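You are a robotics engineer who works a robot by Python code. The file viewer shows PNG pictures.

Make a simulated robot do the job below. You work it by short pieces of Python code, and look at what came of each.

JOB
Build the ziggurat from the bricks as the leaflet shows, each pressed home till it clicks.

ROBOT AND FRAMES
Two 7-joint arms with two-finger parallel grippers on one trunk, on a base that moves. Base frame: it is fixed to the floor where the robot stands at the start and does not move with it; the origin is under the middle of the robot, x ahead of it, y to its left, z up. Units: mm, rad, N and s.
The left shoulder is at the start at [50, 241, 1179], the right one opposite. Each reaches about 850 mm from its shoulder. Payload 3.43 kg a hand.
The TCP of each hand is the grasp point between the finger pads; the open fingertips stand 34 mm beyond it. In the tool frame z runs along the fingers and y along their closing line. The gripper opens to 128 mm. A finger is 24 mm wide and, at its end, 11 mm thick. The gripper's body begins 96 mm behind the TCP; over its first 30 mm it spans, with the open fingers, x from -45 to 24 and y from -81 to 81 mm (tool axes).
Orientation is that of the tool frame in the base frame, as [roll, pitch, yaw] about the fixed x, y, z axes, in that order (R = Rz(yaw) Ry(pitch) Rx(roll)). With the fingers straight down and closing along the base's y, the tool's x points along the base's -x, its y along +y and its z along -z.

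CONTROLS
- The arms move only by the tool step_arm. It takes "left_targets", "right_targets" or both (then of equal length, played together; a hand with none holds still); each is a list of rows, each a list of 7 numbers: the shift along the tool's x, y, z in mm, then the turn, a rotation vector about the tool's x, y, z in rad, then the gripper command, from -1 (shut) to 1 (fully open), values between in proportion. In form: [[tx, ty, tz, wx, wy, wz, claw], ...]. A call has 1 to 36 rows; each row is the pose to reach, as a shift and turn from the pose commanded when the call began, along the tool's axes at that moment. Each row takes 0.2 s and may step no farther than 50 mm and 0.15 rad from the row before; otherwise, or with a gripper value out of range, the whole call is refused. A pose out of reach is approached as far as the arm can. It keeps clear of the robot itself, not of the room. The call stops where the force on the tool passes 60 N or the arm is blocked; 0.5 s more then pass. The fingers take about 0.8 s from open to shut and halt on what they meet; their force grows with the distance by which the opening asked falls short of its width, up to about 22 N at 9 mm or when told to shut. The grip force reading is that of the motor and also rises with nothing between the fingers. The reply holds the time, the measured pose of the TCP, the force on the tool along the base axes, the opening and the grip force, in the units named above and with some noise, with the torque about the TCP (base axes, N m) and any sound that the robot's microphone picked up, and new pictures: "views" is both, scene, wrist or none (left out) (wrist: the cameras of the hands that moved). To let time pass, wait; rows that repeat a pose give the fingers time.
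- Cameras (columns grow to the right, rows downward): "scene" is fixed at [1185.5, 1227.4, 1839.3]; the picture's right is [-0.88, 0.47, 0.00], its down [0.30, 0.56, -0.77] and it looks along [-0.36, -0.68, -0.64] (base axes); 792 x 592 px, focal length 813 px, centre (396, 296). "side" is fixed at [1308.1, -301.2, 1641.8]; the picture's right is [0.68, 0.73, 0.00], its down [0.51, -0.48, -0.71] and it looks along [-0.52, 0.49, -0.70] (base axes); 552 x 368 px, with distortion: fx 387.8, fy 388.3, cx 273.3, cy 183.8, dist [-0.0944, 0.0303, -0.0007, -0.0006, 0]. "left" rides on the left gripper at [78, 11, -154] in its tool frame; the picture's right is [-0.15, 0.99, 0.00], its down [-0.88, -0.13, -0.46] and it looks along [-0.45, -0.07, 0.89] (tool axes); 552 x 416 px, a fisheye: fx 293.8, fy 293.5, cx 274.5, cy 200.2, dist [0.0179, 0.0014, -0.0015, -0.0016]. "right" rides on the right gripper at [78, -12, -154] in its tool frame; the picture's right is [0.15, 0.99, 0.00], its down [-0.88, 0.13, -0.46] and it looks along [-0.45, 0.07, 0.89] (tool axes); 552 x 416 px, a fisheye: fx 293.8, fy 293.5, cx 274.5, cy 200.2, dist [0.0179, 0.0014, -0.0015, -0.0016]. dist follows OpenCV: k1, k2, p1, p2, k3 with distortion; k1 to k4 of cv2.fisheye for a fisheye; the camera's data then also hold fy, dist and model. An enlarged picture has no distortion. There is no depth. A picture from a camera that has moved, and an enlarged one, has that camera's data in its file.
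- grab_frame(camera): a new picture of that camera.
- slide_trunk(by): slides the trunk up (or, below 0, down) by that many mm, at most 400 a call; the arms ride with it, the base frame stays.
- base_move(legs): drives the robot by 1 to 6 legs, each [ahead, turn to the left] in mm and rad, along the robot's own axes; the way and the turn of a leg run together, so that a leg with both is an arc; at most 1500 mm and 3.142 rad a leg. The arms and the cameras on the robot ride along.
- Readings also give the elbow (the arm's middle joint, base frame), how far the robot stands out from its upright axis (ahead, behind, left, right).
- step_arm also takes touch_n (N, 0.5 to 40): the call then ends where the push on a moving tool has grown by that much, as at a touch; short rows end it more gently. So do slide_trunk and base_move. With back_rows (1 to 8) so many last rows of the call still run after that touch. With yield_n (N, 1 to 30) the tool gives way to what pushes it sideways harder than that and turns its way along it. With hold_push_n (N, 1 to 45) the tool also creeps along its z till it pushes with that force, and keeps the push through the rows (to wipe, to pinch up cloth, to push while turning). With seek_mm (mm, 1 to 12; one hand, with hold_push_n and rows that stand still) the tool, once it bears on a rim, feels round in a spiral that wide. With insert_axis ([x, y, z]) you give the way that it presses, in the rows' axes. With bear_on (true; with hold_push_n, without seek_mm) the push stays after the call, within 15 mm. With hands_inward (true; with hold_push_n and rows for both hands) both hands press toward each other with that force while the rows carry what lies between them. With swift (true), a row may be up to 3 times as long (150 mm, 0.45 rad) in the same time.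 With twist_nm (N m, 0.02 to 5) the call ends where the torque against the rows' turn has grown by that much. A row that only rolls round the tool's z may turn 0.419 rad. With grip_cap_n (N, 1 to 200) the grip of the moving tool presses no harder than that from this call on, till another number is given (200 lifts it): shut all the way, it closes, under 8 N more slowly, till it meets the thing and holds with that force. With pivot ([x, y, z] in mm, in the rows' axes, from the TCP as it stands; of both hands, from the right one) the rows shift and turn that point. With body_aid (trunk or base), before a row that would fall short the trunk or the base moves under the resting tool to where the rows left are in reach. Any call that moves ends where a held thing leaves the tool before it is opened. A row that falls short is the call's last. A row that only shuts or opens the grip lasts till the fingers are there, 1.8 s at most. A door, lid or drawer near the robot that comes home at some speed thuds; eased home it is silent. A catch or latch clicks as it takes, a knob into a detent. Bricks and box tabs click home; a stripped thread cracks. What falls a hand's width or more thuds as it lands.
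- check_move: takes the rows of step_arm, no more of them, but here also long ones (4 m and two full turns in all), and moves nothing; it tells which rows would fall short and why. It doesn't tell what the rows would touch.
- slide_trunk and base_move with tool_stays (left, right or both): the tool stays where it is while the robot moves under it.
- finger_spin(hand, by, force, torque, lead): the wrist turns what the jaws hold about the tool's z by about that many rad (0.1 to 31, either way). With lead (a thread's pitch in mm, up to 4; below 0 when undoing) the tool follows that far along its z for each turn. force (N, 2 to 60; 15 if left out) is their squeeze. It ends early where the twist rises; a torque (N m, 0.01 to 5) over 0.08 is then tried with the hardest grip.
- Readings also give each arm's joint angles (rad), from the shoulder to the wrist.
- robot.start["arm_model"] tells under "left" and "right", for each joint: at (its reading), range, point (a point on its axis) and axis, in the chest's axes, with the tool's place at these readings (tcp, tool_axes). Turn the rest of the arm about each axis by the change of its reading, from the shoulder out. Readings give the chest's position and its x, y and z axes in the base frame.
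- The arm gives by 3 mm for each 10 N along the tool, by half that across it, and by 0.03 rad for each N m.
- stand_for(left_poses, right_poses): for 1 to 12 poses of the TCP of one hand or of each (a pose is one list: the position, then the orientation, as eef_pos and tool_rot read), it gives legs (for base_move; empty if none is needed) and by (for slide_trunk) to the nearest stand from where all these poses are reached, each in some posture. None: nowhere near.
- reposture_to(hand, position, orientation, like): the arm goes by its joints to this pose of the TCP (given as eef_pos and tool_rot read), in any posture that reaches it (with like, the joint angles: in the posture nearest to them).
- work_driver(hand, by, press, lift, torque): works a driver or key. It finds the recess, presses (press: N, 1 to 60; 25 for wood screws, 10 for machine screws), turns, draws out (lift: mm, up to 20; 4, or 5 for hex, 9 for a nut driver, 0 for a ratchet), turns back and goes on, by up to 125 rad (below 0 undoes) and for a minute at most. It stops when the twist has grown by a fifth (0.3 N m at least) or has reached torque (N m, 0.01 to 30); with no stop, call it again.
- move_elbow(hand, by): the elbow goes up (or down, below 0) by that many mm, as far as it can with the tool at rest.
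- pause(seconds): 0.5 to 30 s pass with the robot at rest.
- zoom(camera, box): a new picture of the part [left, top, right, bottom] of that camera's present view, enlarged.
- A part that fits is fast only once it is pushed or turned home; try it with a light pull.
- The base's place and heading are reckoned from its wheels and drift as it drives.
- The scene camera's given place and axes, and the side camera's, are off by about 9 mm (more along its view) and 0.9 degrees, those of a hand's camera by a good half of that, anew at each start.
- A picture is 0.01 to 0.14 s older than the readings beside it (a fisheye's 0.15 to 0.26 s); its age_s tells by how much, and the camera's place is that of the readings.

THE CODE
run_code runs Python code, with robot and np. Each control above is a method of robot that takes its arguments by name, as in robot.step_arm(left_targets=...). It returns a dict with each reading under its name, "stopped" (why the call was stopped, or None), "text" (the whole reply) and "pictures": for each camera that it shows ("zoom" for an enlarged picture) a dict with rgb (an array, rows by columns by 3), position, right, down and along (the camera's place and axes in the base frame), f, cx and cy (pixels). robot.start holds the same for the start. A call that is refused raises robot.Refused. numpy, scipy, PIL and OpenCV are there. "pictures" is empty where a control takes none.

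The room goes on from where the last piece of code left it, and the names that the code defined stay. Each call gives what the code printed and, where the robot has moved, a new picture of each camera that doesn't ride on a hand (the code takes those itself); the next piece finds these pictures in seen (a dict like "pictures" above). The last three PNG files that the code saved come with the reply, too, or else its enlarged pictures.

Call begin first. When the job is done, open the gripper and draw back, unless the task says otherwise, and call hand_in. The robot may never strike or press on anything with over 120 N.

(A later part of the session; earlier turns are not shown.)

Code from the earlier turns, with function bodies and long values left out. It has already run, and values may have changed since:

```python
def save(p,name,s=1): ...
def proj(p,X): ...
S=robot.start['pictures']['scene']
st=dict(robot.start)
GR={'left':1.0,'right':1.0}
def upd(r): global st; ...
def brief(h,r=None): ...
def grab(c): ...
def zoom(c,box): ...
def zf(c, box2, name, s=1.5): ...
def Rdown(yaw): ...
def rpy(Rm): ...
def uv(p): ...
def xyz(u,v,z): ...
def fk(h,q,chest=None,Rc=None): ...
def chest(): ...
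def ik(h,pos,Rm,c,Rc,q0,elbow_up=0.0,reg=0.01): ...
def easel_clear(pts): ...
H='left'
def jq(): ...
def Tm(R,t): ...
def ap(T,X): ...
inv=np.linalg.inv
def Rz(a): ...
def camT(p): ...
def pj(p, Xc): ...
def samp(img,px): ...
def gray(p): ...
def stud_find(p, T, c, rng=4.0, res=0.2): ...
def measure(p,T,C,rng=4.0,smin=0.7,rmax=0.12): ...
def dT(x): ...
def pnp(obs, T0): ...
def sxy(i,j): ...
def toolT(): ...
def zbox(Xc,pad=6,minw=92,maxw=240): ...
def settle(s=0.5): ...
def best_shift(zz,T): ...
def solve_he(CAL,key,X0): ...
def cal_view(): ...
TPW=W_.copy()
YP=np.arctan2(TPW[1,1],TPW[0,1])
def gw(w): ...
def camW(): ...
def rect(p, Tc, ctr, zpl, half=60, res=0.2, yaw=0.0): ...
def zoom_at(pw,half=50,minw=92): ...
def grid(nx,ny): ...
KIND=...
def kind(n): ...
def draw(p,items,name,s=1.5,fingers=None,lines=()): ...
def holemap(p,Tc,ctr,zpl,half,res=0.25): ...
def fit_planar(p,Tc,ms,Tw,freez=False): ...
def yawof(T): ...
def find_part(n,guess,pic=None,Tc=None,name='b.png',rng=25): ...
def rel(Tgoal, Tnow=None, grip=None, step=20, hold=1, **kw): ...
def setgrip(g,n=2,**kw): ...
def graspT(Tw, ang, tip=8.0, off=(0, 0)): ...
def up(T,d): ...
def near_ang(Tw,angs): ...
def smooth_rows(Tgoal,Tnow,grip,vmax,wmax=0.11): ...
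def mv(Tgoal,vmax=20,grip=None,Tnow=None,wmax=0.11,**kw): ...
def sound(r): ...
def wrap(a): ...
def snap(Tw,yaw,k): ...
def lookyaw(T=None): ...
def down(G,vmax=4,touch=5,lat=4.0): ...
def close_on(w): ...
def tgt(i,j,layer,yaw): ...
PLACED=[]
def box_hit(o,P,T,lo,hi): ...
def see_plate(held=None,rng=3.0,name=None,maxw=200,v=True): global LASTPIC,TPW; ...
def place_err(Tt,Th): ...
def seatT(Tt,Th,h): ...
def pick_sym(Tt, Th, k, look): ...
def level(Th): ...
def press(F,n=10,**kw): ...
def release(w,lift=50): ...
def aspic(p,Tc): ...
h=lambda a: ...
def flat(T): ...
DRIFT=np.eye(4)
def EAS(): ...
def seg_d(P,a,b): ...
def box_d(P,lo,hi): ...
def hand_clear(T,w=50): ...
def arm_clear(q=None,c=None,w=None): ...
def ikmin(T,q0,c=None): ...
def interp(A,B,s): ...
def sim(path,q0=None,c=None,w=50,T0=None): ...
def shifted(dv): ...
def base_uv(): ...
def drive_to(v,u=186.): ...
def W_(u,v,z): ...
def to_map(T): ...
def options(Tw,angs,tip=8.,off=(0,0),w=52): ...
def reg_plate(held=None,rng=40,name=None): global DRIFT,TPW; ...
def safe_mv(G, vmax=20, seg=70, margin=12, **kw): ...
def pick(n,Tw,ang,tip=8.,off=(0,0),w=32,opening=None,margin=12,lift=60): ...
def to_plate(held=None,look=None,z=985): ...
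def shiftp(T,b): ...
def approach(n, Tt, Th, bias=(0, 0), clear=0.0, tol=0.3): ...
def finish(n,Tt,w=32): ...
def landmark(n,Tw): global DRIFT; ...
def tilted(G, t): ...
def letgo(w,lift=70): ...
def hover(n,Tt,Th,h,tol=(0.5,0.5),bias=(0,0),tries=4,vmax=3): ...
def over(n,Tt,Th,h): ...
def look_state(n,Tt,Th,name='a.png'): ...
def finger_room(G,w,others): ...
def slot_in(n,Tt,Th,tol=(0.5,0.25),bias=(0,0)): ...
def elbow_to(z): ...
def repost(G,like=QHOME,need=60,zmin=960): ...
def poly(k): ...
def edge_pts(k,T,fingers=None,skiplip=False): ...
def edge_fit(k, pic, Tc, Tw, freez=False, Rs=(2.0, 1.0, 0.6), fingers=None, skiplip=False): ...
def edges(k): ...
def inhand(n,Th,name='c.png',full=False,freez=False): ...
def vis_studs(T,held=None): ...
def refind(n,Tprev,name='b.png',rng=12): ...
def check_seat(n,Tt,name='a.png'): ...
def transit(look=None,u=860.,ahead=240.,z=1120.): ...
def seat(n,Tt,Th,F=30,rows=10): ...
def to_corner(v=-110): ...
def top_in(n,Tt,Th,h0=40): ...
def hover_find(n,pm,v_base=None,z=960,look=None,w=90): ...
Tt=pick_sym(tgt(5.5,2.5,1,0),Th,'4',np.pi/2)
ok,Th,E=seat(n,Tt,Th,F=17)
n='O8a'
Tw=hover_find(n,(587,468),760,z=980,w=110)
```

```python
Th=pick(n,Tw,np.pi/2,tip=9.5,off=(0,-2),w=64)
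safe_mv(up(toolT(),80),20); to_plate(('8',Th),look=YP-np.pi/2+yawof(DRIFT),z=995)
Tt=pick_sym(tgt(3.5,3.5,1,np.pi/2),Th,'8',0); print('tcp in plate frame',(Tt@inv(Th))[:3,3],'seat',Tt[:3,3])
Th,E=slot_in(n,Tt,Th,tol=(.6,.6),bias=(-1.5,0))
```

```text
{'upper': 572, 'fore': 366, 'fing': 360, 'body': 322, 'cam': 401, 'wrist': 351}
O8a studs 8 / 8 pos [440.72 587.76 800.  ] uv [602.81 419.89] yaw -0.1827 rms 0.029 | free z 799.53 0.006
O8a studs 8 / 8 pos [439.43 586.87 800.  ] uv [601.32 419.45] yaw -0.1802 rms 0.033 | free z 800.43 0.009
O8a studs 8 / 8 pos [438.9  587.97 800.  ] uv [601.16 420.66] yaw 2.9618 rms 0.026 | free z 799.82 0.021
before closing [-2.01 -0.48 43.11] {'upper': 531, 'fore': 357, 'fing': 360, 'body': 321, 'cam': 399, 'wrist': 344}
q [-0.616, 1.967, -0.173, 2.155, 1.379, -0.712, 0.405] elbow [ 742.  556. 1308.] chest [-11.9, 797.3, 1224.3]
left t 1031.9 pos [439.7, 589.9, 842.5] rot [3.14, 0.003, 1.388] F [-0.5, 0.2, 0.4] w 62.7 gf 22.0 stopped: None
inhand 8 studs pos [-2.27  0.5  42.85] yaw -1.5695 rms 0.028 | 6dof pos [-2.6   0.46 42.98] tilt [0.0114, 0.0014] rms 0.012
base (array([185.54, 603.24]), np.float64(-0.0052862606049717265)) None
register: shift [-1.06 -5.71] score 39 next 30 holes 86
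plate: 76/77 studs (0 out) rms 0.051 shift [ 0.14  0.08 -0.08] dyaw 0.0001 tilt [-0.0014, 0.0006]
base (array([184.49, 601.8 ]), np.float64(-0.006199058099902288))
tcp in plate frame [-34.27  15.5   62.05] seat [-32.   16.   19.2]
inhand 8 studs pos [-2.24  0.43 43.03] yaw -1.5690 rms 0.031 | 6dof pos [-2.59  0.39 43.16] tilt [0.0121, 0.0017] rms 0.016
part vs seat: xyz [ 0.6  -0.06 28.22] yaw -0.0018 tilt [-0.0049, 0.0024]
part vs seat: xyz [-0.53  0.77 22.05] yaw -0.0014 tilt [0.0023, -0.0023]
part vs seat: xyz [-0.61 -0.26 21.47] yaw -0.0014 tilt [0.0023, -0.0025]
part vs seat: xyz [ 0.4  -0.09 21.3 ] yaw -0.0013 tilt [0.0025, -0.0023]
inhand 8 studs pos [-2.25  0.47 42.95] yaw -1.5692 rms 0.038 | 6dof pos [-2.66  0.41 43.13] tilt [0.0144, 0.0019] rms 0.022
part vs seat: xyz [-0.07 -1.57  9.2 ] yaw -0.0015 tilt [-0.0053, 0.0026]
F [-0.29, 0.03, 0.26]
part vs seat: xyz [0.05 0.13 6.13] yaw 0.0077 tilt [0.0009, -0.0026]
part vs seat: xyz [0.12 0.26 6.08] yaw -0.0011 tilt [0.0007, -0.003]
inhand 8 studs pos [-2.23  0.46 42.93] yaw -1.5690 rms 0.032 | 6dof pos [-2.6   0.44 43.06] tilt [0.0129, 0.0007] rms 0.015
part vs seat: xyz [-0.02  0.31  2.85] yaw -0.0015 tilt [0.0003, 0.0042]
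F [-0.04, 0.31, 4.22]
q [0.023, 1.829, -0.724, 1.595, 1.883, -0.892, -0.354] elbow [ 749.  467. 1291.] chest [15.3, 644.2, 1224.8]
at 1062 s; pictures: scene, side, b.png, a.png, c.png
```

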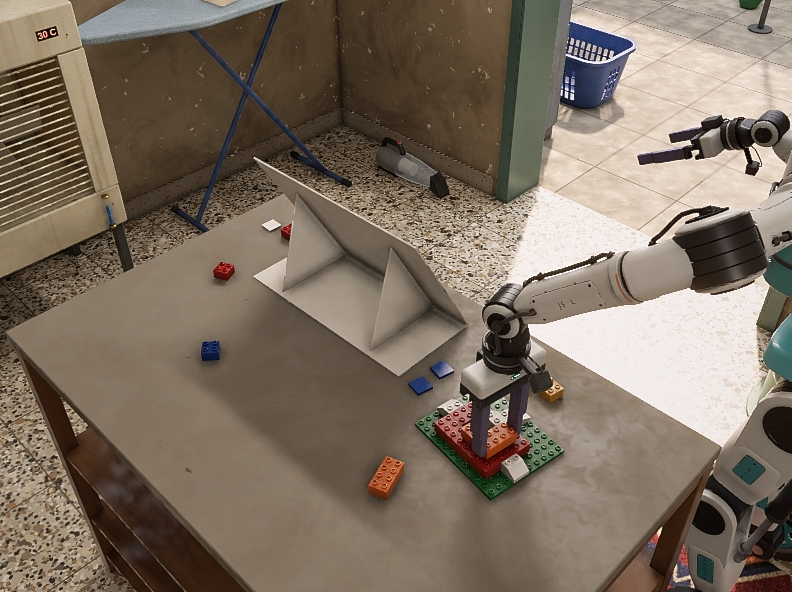

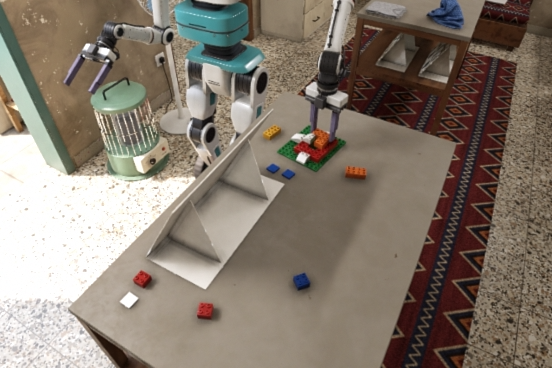

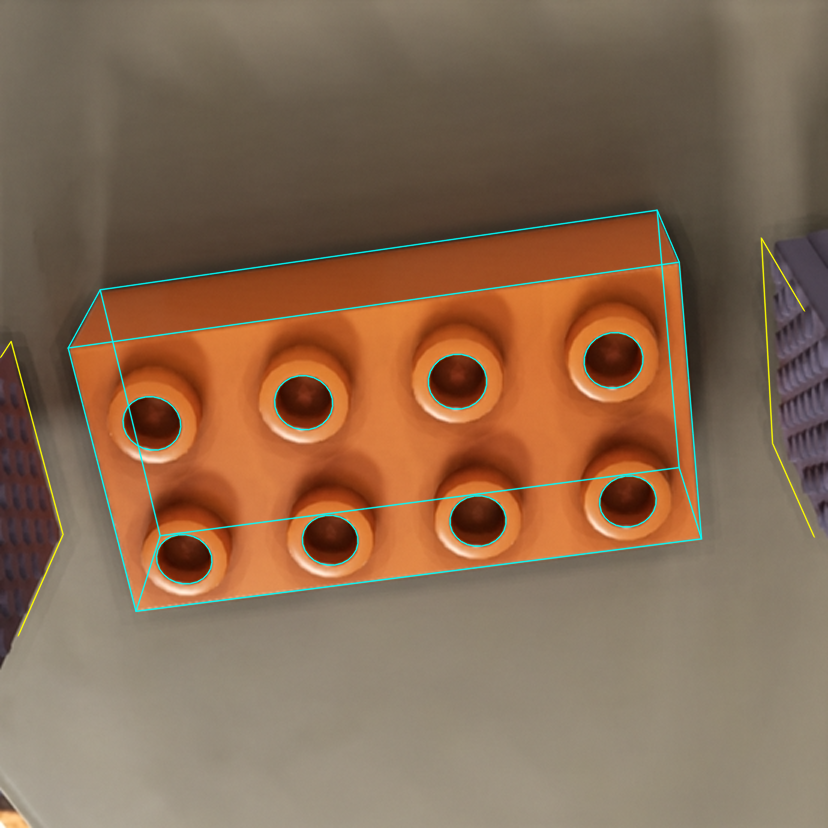

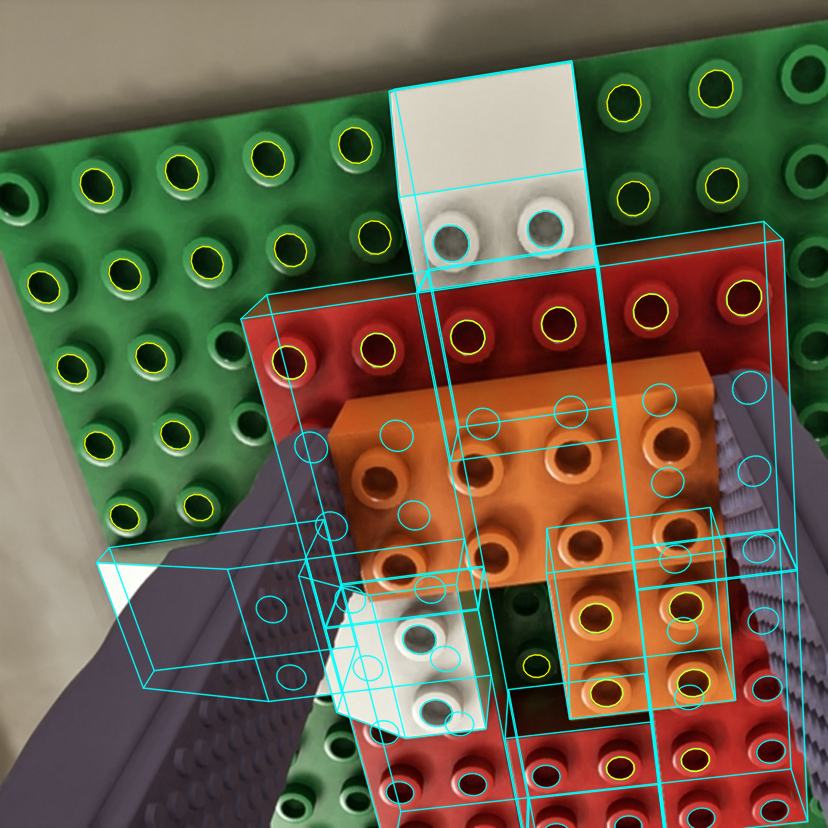

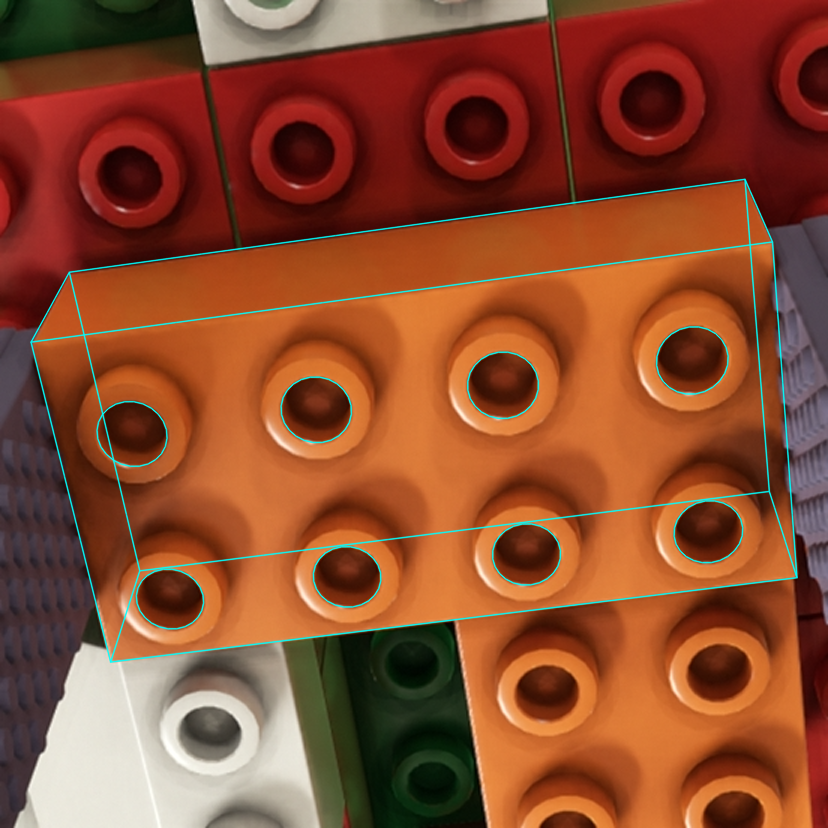

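```python
ok,Th,E=seat(n,Tt,Th,F=27)
assert ok and abs(E[2,3])<1
finish(n,Tt,w=64); jq()
safe_mv(Tm(Rdown(YP-np.pi/2+yawof(DRIFT)),W_(800,380,1010)),20)
n='O8b'; Tw=hover_find(n,(942,214),400,z=980,w=110)
options(Tw,[np.pi/2,-np.pi/2],w=82)
```

```text
>> heard: click
left t 1064.3 pos [665.1, 464.9, 863.8] rot [3.138, -0.003, 1.584] F [-3.6, 2.6, 24.6] w 62.7 gf 21.6 stopped: None
mean [-3.22, 2.94, 21.2] tq [0.12, 0.21, 0.04]
inhand 8 studs pos [-1.73  0.44 39.6 ] yaw -1.5698 rms 0.035 | 6dof pos [-2.13  0.35 39.78] tilt [0.0138, 0.0038] rms 0.016
part vs seat: xyz [-0.05  0.31 -0.57] yaw -0.0007 tilt [0.0023, 0.0015]
unloaded [-0.27, -1.26, 6.82]
left t 1070.8 pos [666.3, 466.0, 862.9] rot [-3.141, -0.002, 1.583] F [0.1, 0.3, 2.8] w 72.6 gf 0.1 stopped: None
plate: 76/77 studs (0 out) rms 0.048 shift [-0.01  0.23  0.94] dyaw -0.0025 tilt [0.001, -0.0002]
seat O8a 8 studs: offset [ 0.01  0.15 -0.24] yaw -0.0005 rms 0.005 stud heights [0.3  0.2  0.27 0.19 0.22 0.14 0.1  0.09]
q [0.091, 1.925, -0.75, 1.639, 1.96, -0.941, -0.382] elbow [ 738.  478. 1320.] chest [15.3, 643.4, 1224.7]
base (array([182.72, 401.51]), np.float64(-0.009199058099902402)) None
q [0.435, 1.983, -1.161, 1.154, 2.241, -1.155, -1.044] elbow [ 714.  317. 1326.] chest [52.2, 444.1, 1223.9]
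O8b studs 8 / 8 pos [837.24 401.86 800.  ] uv [921.03 119.01] yaw -2.6439 rms 0.024 | free z 800.51 0.005
ang 1.57 look -1.39 [ 0.34  1.69 -1.28  0.96  2.32 -0.94 -0.64] 0.0 {'upper': 259, 'fore': 195, 'fing': 205, 'body': 169, 'cam': 258, 'wrist': 207} [ 728.  279. 1244.]
ang -1.57 look 1.75 [ 0.96  1.84 -1.72  1.5   1.52 -0.8  -2.95] 107.3 {'upper': 303, 'fore': 118, 'fing': 127, 'body': 91, 'cam': 123, 'wrist': 112} [ 729.  331. 1257.]
at 1085 s; pictures: scene, side, c.png, a.png, b.png
```

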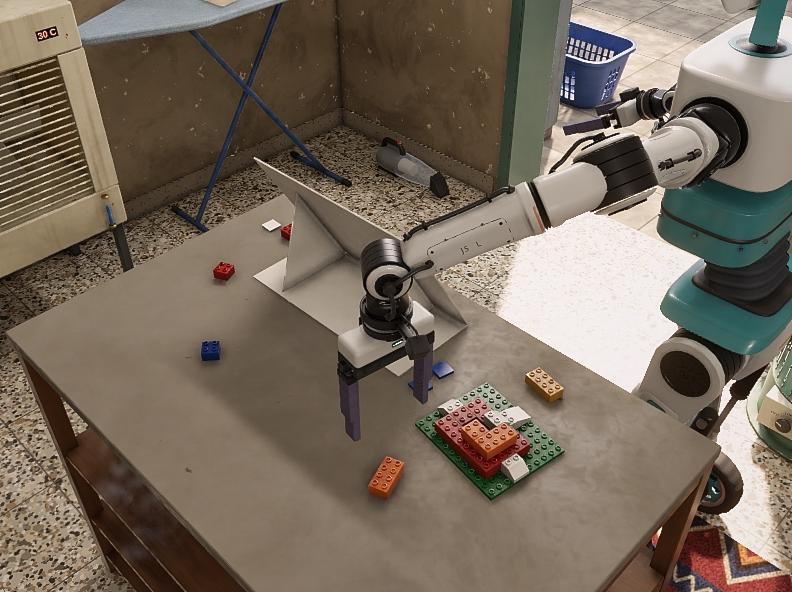

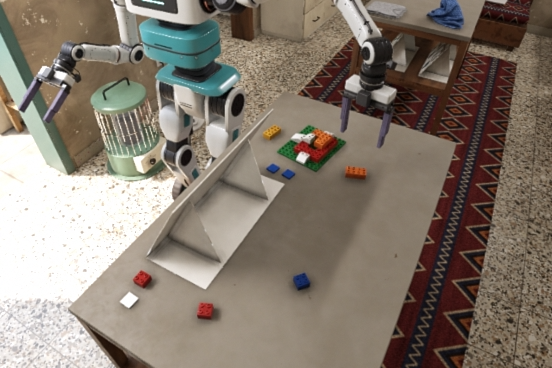

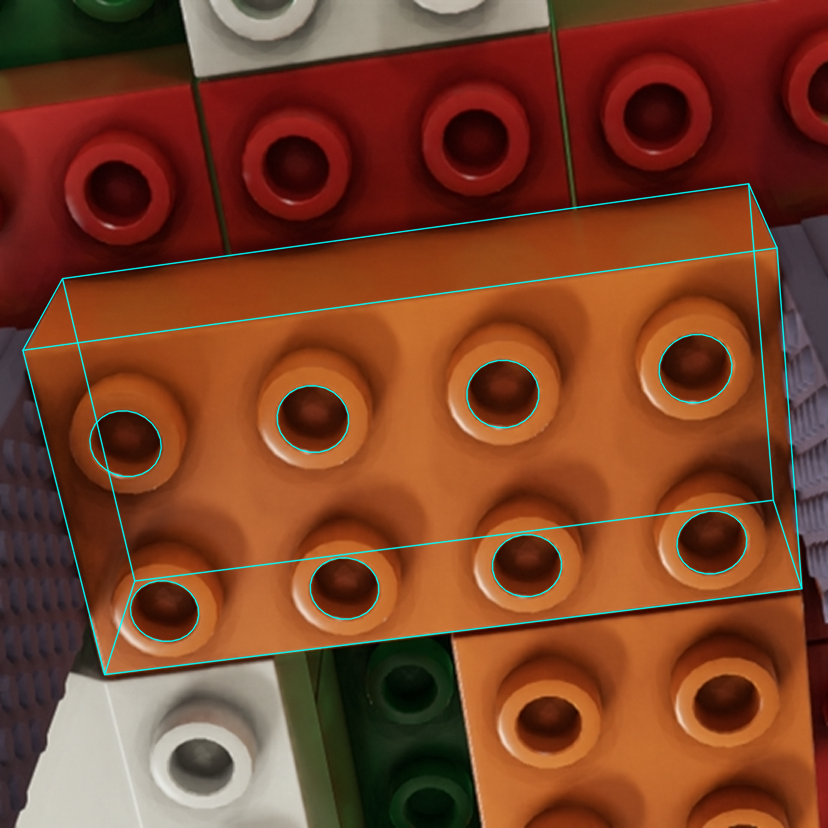

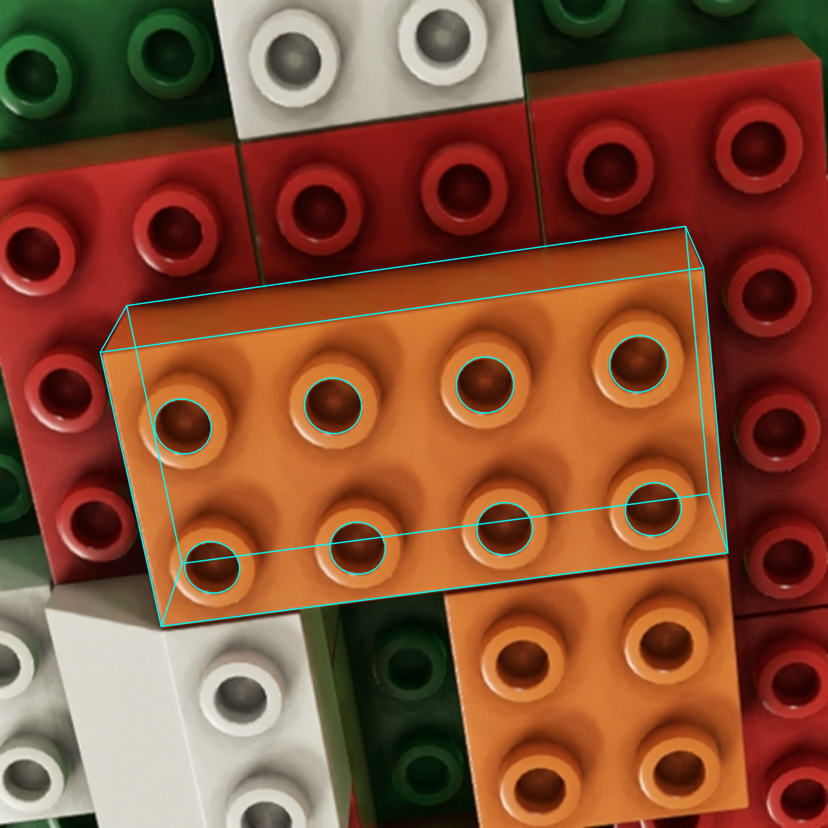

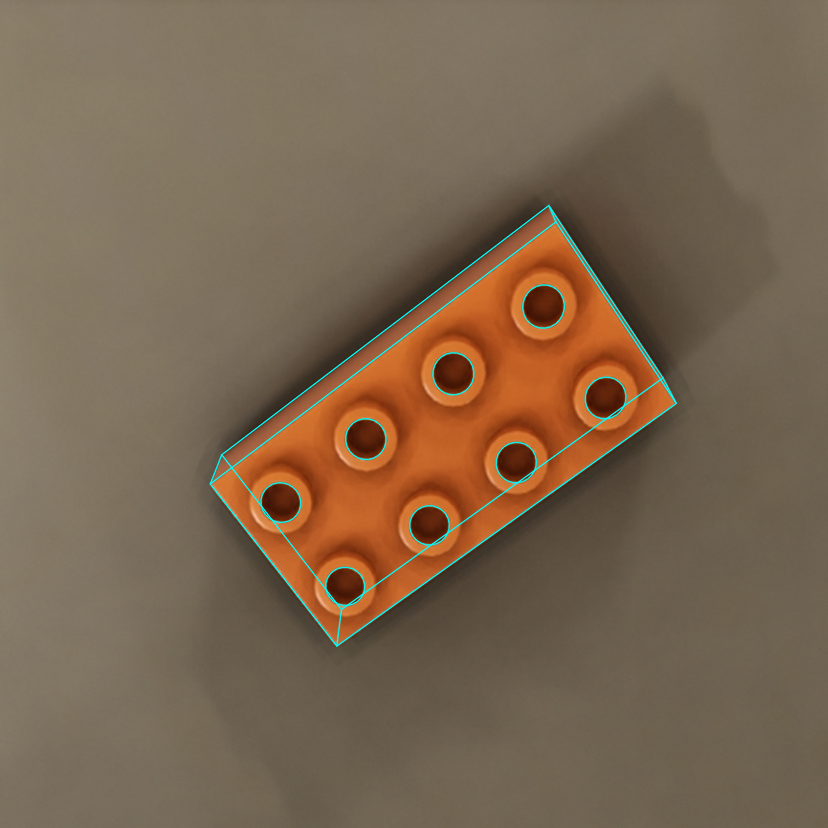

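```python
BUILD_V=550.
Th=pick(n,Tw,np.pi/2,tip=9.5,off=(0,2),w=64)
safe_mv(Tm(toolT()[:3,:3],W_(860,200,990)),20); to_plate(('8',Th),look=YP-np.pi/2+yawof(DRIFT),z=995)
Tt=pick_sym(tgt(7.5,3.5,1,np.pi/2),Th,'8',0); print('tcp in plate frame',(Tt@inv(Th))[:3,3],'seat',Tt[:3,3])
Th,E=slot_in(n,Tt,Th,tol=(.6,.6),bias=(1.5,0))
assert np.linalg.norm(E[:2,3])<0.7 and E[2,3]<4.2
ok,Th,E=seat(n,Tt,Th,F=27)
assert ok and abs(E[2,3])<1
finish(n,Tt,w=64); jq()
```

```text
{'upper': 286, 'fore': 214, 'fing': 219, 'body': 177, 'cam': 259, 'wrist': 208}
O8b studs 8 / 8 pos [836.88 401.36 800.  ] uv [920.53 118.66] yaw 0.498 rms 0.038 | free z 799.39 0.006
O8b studs 8 / 8 pos [836.55 401.78 800.  ] uv [920.35 119.15] yaw 0.499 rms 0.019 | free z 800.18 0.013
O8b studs 8 / 8 pos [837.52 402.95 800.  ] uv [921.64 119.96] yaw 0.4993 rms 0.061 | free z 799.32 0.024
before closing [ 2.34  0.46 42.8 ] {'upper': 259, 'fore': 193, 'fing': 240, 'body': 181, 'cam': 256, 'wrist': 204}
q [0.337, 1.696, -1.262, 0.969, 2.304, -0.944, -0.627] elbow [ 730.  280. 1241.] chest [51.6, 444.5, 1221.7]
left t 1098.9 pos [838.1, 400.6, 842.8] rot [3.138, 0.0, 2.07] F [0.1, -0.2, -1.1] w 62.6 gf 21.9 stopped: None
inhand 8 studs pos [ 1.97  0.53 43.62] yaw -1.5713 rms 0.052 | 6dof pos [ 1.48  0.39 43.83] tilt [0.0175, 0.0053] rms 0.036
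base (array([183.39, 550.23]), np.float64(-0.010199058099901848)) None
register: shift [-1.81 -4.24] score 41 next 30 holes 86
plate: 75/77 studs (0 out) rms 0.049 shift [ 0.08 -0.04  0.67] dyaw -0.0050 tilt [-0.0019, -0.0009]
base (array([185.05, 554.22]), np.float64(-0.006035610861414575))
tcp in plate frame [33.97 15.47 62.82] seat [32.  16.  19.2]
inhand 8 studs pos [ 1.96  0.47 43.7 ] yaw -1.5710 rms 0.036 | 6dof pos [ 1.54  0.37 43.86] tilt [0.0148, 0.0038] rms 0.017
part vs seat: xyz [-0.66  0.24 27.91] yaw -0.0032 tilt [0.0012, 0.0002]
part vs seat: xyz [ 0.3  -0.04 21.1 ] yaw 0.0054 tilt [0.0008, -0.0002]
inhand 8 studs pos [ 1.96  0.49 43.59] yaw -1.5712 rms 0.034 | 6dof pos [ 1.57  0.4  43.75] tilt [0.0138, 0.0035] rms 0.017
part vs seat: xyz [-0.27  0.88  9.46] yaw -0.0027 tilt [0.0001, -0.0003]
F [0.07, 0.0, -0.31]
part vs seat: xyz [0.38 0.34 6.89] yaw -0.0028 tilt [0.0003, -0.0002]
inhand 8 studs pos [ 1.95  0.46 43.73] yaw -1.5710 rms 0.034 | 6dof pos [ 1.56  0.35 43.9 ] tilt [0.0136, 0.0046] rms 0.016
part vs seat: xyz [-0.04  0.21  3.01] yaw 0.0026 tilt [0.0014, 0.0002]
F [-0.36, 0.74, 4.41]
q [-0.038, 1.794, -0.606, 1.597, 1.827, -0.939, -0.29] elbow [ 739.  409. 1280.] chest [24.1, 594.2, 1225.5]
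   >> heard: click
left t 1127.4 pos [664.8, 393.5, 864.7] rot [3.139, 0.0, 1.582] F [-2.3, 2.6, 25.2] w 62.6 gf 22.2 stopped: None
mean [-3.01, 3.61, 21.04] tq [0.08, 0.23, -0.02]
inhand 8 studs pos [ 2.69  0.46 39.42] yaw -1.5682 rms 0.031 | 6dof pos [ 2.36  0.41 39.54] tilt [0.0118, 0.0015] rms 0.018
part vs seat: xyz [-0.02  0.22 -0.27] yaw 0.0015 tilt [0.0015, -0.0017]
unloaded [-1.72, 0.13, 6.73]
left t 1133.7 pos [664.7, 394.7, 863.3] rot [3.14, 0.0, 1.58] F [-0.2, -0.9, 1.9] w 73.4 gf 0.0 stopped: None
plate: 75/77 studs (0 out) rms 0.050 shift [1.47 2.66 0.13] dyaw 0.0151 tilt [-0.0, 0.0016]
seat O8b 8 studs: offset [-0.07  0.07  0.18] yaw 0.0014 rms 0.008 stud heights [0.28 0.3  0.32 0.34 0.35 0.34 0.31 0.36]
q [0.037, 1.894, -0.649, 1.637, 1.92, -0.974, -0.323] elbow [ 732.  417. 1314.] chest [23.7, 592.6, 1225.2]
at 1139 s; pictures: scene, side, b.png, c.png, a.png
```

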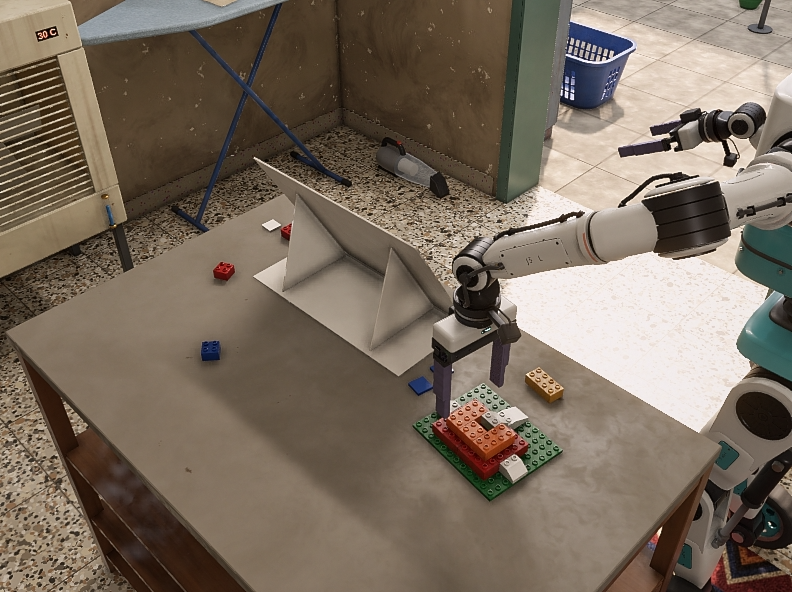

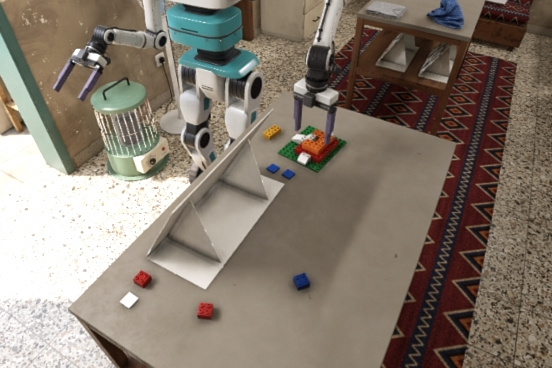

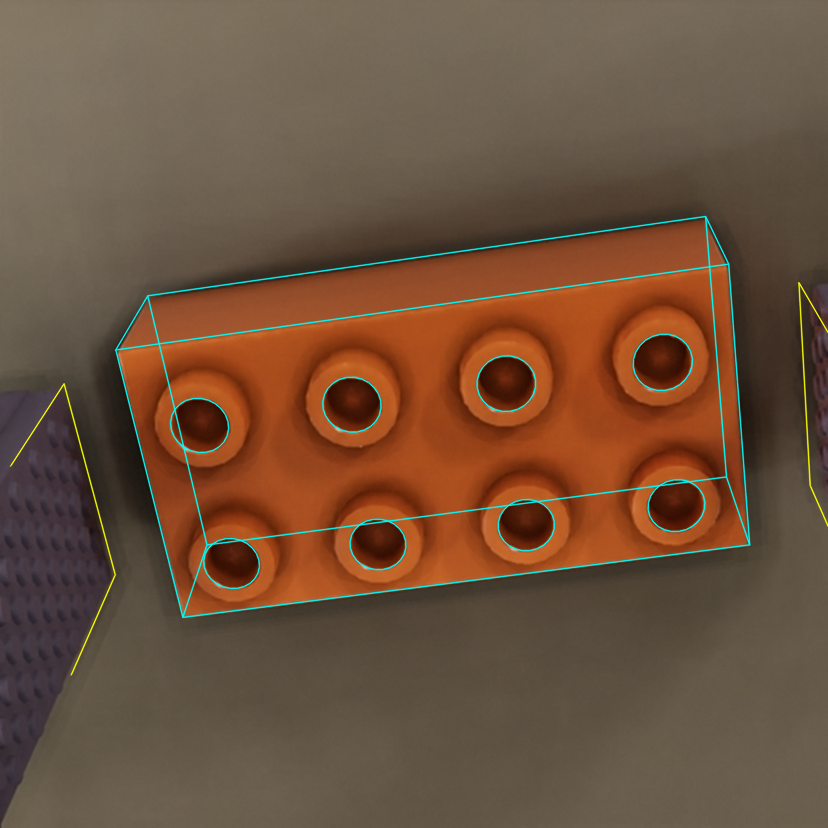

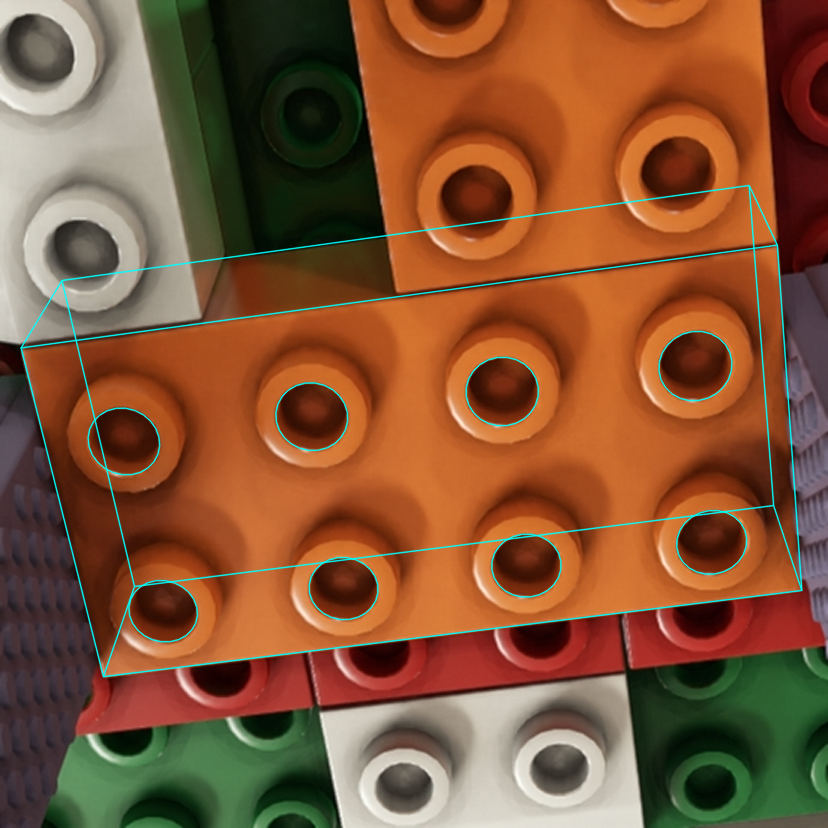

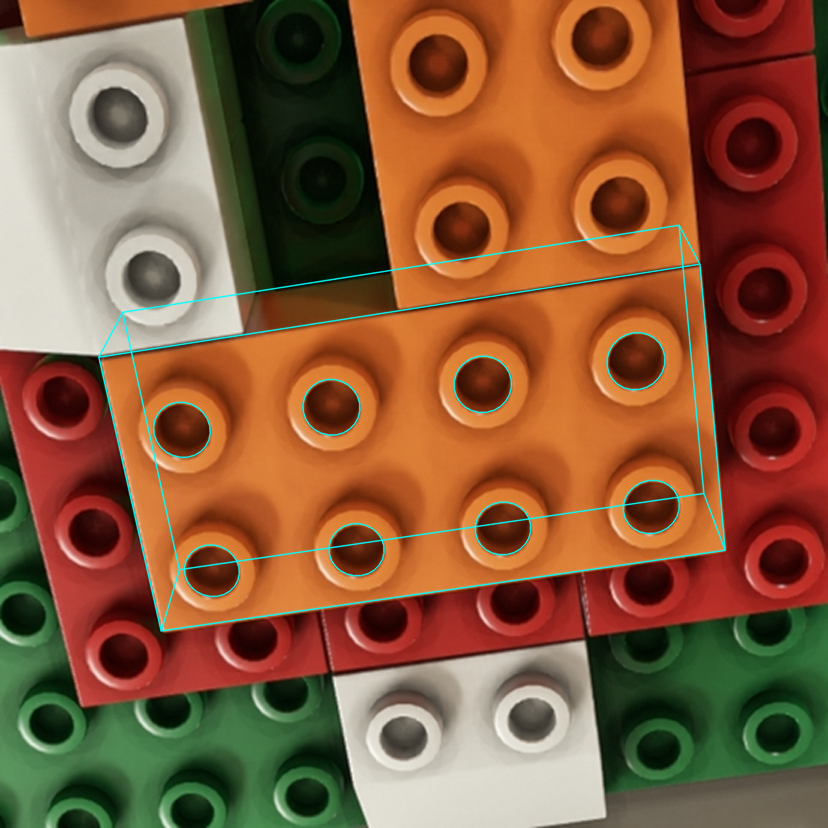

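```python
TPW0=inv(DRIFT)@flat(TPW); print(uv(TPW0[:3,3]),yawof(TPW0))
def release(w,lift=50):
    for i in range(8):
        r=settle(); f=r['left_mean force'][2]
        if f<2.0: break
        d=max((f-1.0)*0.36,0.5); upd(robot.step_arm(left_targets=[[0,0,-d*a,0,0,0,float(GR[H])] for a in(.35,.7,1,1)]))
    print('unloaded',i,st['left_mean force'])
    r=upd(robot.step_arm(left_targets=[[0,0,0,0,0,0,gw(x)] for x in (w-6,w-2,w+2)]+[[0,0,-1,0,0,0,gw(w+6)],[0,0,-2,0,0,0,gw(w+9)],[0,0,-2,0,0,0,gw(w+9)]])); GR[H]=gw(w+9); sound(r); brief(H)
    r=mv(up(toolT(),18),4,touch_n=6); assert not r['stopped']
    mv(up(toolT(),lift-20),12); settle()
n='Y8'; Tw=hover_find(n,(610,275),None,z=985,w=90)
options(Tw,[0,np.pi])
ang=near_ang(Tw,[0,np.pi])
Th=pick(n,Tw,ang,tip=10)
safe_mv(up(toolT(),90),20); to_plate(('8',Th),look=YP-np.pi/2+yawof(DRIFT),z=1005)
Tt=pick_sym(tgt(5.5,3.5,2,0),Th,'8',0)
Th,E=top_in(n,Tt,Th)
```

```text
[772.03 275.58 806.5 ] -1.407460776611542
q [0.11, 2.234, -0.546, 2.278, 1.918, -0.885, 0.182] elbow [ 688.  441. 1411.] chest [22.8, 594.7, 1224.6]
Y8 studs 8 / 8 pos [495.98 397.8  800.  ] uv [595.71 222.18] yaw -1.5986 rms 0.005 | free z 800.06 0.004
ang 0.00 look -1.92 [-0.39  1.87 -0.38  2.13  1.39 -0.77  0.44] 0.1 {'upper': 376, 'fore': 170, 'fing': 181, 'body': 140, 'cam': 214, 'wrist': 154} [ 727.  381. 1296.]
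ang 3.14 look 1.22 [-0.86  2.52 -0.43  2.13  2.42 -0.02  2.95] 20.6 {'upper': 330, 'fore': 174, 'fing': 160, 'body': 134, 'cam': 108, 'wrist': 159} [ 597.  250. 1372.]
{'upper': 417, 'fore': 185, 'fing': 183, 'body': 142, 'cam': 218, 'wrist': 166}
Y8 studs 8 / 8 pos [496.19 398.76 800.  ] uv [596.22 223.03] yaw -1.6022 rms 0.104 | free z 800.55 0.089
Y8 studs 8 / 8 pos [495.38 399.86 800.  ] uv [595.79 224.33] yaw 1.5404 rms 0.111 | free z 800.1 0.109
Y8 studs 8 / 8 pos [495.38 398.23 800.  ] uv [595.28 222.78] yaw 1.5417 rms 0.154 | free z 800.93 0.114
before closing [-0.26 -0.2  45.3 ] {'upper': 379, 'fore': 172, 'fing': 182, 'body': 141, 'cam': 215, 'wrist': 155}
q [-0.344, 1.876, -0.408, 2.147, 1.393, -0.78, 0.435] elbow [ 726.  384. 1298.] chest [23.0, 594.0, 1222.4]
left t 1158.2 pos [495.8, 398.4, 845.3] rot [3.142, -0.004, 1.541] F [-0.2, 0.6, 0.6] w 30.7 gf 21.9 stopped: None
inhand 8 studs pos [ 0.24  0.52 44.13] yaw -3.1386 rms 0.104 | 6dof pos [-0.52  0.63 45.06] tilt [0.0174, -0.0081] rms 0.085
register: shift [ 1.07 -0.78] score 42 next 31 holes 94
plate: 76/76 studs (0 out) rms 0.049 shift [ 0.03  0.03 -0.27] dyaw -0.0023 tilt [0.0001, -0.0008]
base (array([183.46, 553.84]), np.float64(-0.003694409310026181))
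inhand 8 studs pos [ 0.29  0.56 43.88] yaw -3.1389 rms 0.109 | 6dof pos [-0.47  0.64 44.82] tilt [0.0174, -0.0065] rms 0.091
part vs seat: xyz [ 0.15  0.13 14.74] yaw -0.0016 tilt [-0.0022, -0.001]
part vs seat: xyz [-0.75 -0.36  6.44] yaw -0.0016 tilt [-0.0017, -0.0013]
part vs seat: xyz [-0.13  0.42  6.41] yaw -0.0016 tilt [-0.0018, -0.001]
   >> stopped in row 8 (left hand): the force on the tool changed by as much as was asked; the commanded pose now lies on the row's line, as far along as the tool got
left t 1177.5 pos [667.0, 426.4, 893.1] rot [-3.136, -0.004, 1.598] F [0.3, 0.9, 1.0] w 30.7 gf 21.9 stopped: stopped in row 8 (left hand): the force on the tool changed by as much as was asked; the commanded pose now lies on the row's line, as far along as the tool got
inhand 8 studs pos [ 0.28  0.57 43.89] yaw -3.1387 rms 0.052 | 6dof pos [-0.43  0.56 44.76] tilt [0.0158, -0.003] rms 0.035
part vs seat: xyz [-0.16  0.03  3.93] yaw -0.0015 tilt [0.0022, 0.0024]
F [-0.03, 0.14, 0.34]
q [0.154, 1.906, -0.855, 1.665, 1.925, -0.892, -0.356] elbow [ 735.  431. 1314.] chest [22.8, 595.1, 1225.1]
at 1178 s; pictures: scene, side, b.png, a.png, c.png
```

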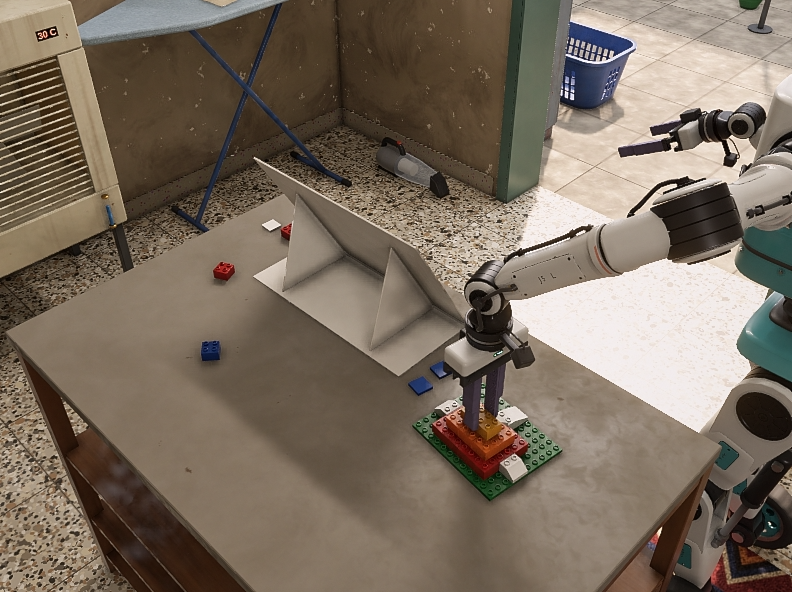

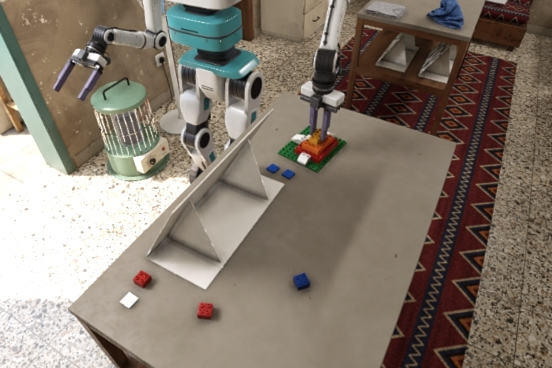

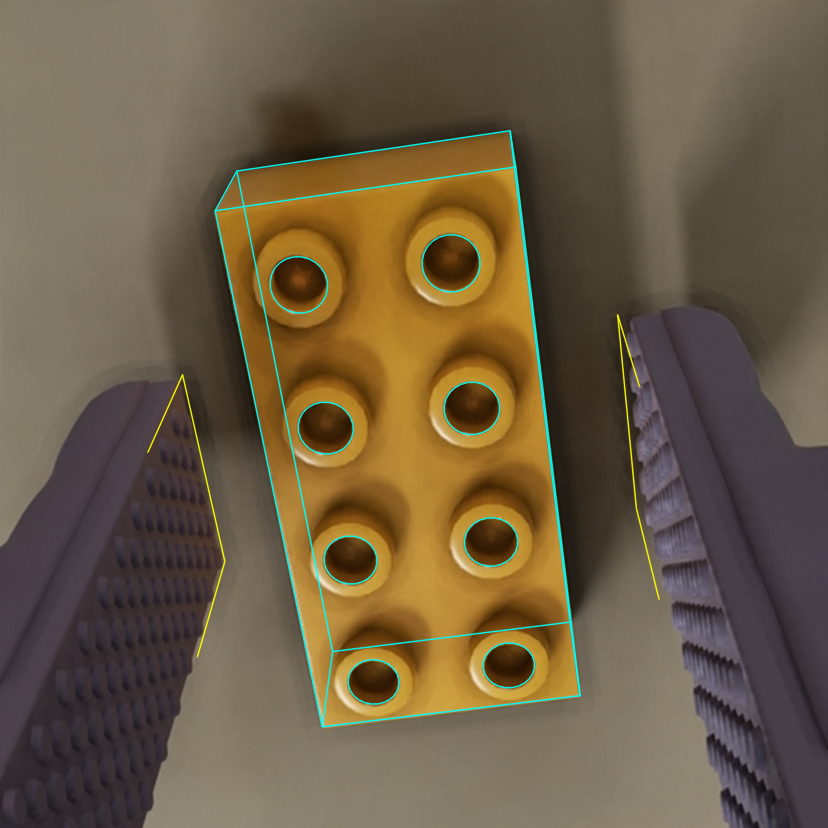

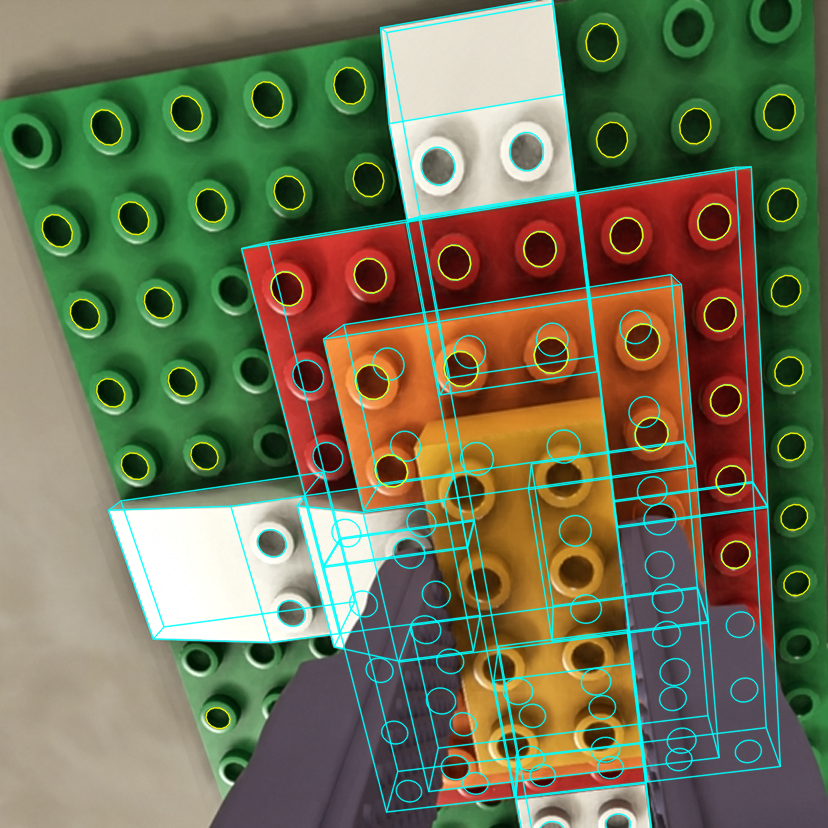

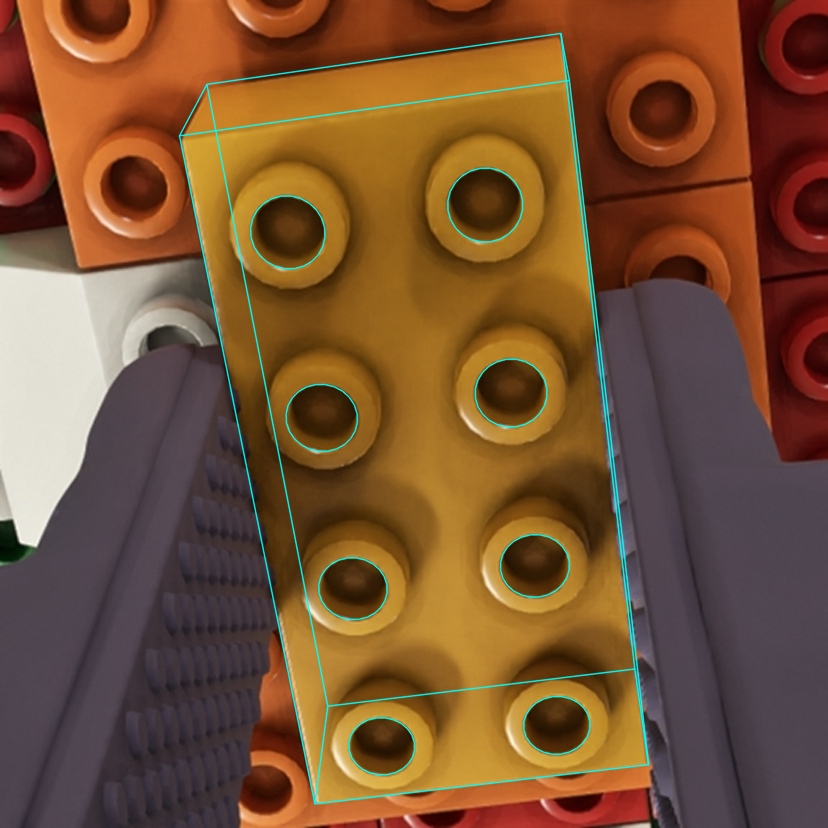

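```python
ok,Th,E=seat(n,Tt,Th,F=27)
assert ok and abs(E[2,3])<1.2
finish(n,Tt); jq()
def heights(name=None,skip=('S','SL','T')):
    T=see_plate(rng=2.5); C=vis_studs(T)
    for m,k,Tp in PLACED:
        if k in skip: continue
        Sw=ap(Tp,KIND[k]['studs']); Sw=Sw[np.linalg.norm(Sw[:,None]-C[None],axis=2).min(1)<1]
        if not len(Sw): print(m,'hidden'); continue
        pic=zoom('left',zbox(ap(T,Sw),pad=14)); ms=measure(pic,T,Sw,rng=2.5,smin=.65,rmax=.2)
        print(m,'sideways misfit of its studs (mm)',[round(float(np.linalg.norm(pj(pic,ap(T,o[0]))-o[1])*ap(T,o[0])[2]/pic['f']),2) for o in ms])
heights()
q=proj(S,ap(inv(DRIFT),TPW[:3,3]))[0]; save(zoom('scene',[q[0]-90,q[1]-80,q[0]+90,q[1]+55]),'b.png')
```

```text
>> heard: click
left t 1180.6 pos [666.5, 426.0, 885.3] rot [3.141, -0.002, 1.598] F [-3.3, 5.1, 23.6] w 31.1 gf 22.2 stopped: None
mean [-2.77, 3.57, 20.45] tq [0.07, 0.08, -0.04]
inhand 8 studs pos [ 1.11  0.56 39.06] yaw -3.1375 rms 0.101 | 6dof pos [ 0.42  0.68 39.9 ] tilt [0.0157, -0.0078] rms 0.084
part vs seat: xyz [-0.15  0.06  0.66] yaw -0.0012 tilt [0.0016, -0.0015]
unloaded 5 [-0.38, -0.4, -0.04]
left t 1190.7 pos [668.8, 426.8, 886.0] rot [-3.14, -0.004, 1.6] F [0.0, -0.2, 0.7] w 41.0 gf 0.0 stopped: None
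plate: 68/68 studs (0 out) rms 0.044 shift [0.1  1.25 0.29] dyaw 0.0022 tilt [0.0007, -0.0003]
seat Y8 8 studs: offset [ 0.12 -0.04 -0.21] yaw 0.0001 rms 0.011 stud heights [0.23 0.35 0.26 0.25 0.17 0.1  0.1  0.05]
q [0.215, 1.991, -0.852, 1.698, 1.984, -0.96, -0.379] elbow [ 731.  441. 1337.] chest [22.9, 594.5, 1223.7]
plate: 68/68 studs (0 out) rms 0.045 shift [-0.02 -0.02 -0.03] dyaw -0.0001 tilt [0.0008, -0.0004]
R8a sideways misfit of its studs (mm) [0.12, 0.1, 0.08, 0.08, 0.04]
R8b sideways misfit of its studs (mm) [0.15, 0.12]
R8c sideways misfit of its studs (mm) [0.16, 0.13, 0.08, 0.15]
R8d sideways misfit of its studs (mm) [0.15, 0.14]
R4a sideways misfit of its studs (mm) [0.09, 0.1]
R4b hidden
O4 sideways misfit of its studs (mm) [0.15, 0.14]
O8a sideways misfit of its studs (mm) [0.09, 0.15, 0.17, 0.08, 0.14, 0.14]
O8b sideways misfit of its studs (mm) [0.12, 0.12, 0.2, 0.2]
Y8 sideways misfit of its studs (mm) [0.14, 0.14, 0.17, 0.15, 0.17, 0.16, 0.19, 0.17]
at 1196 s; pictures: scene, side, c.png, a.png, b.png
```

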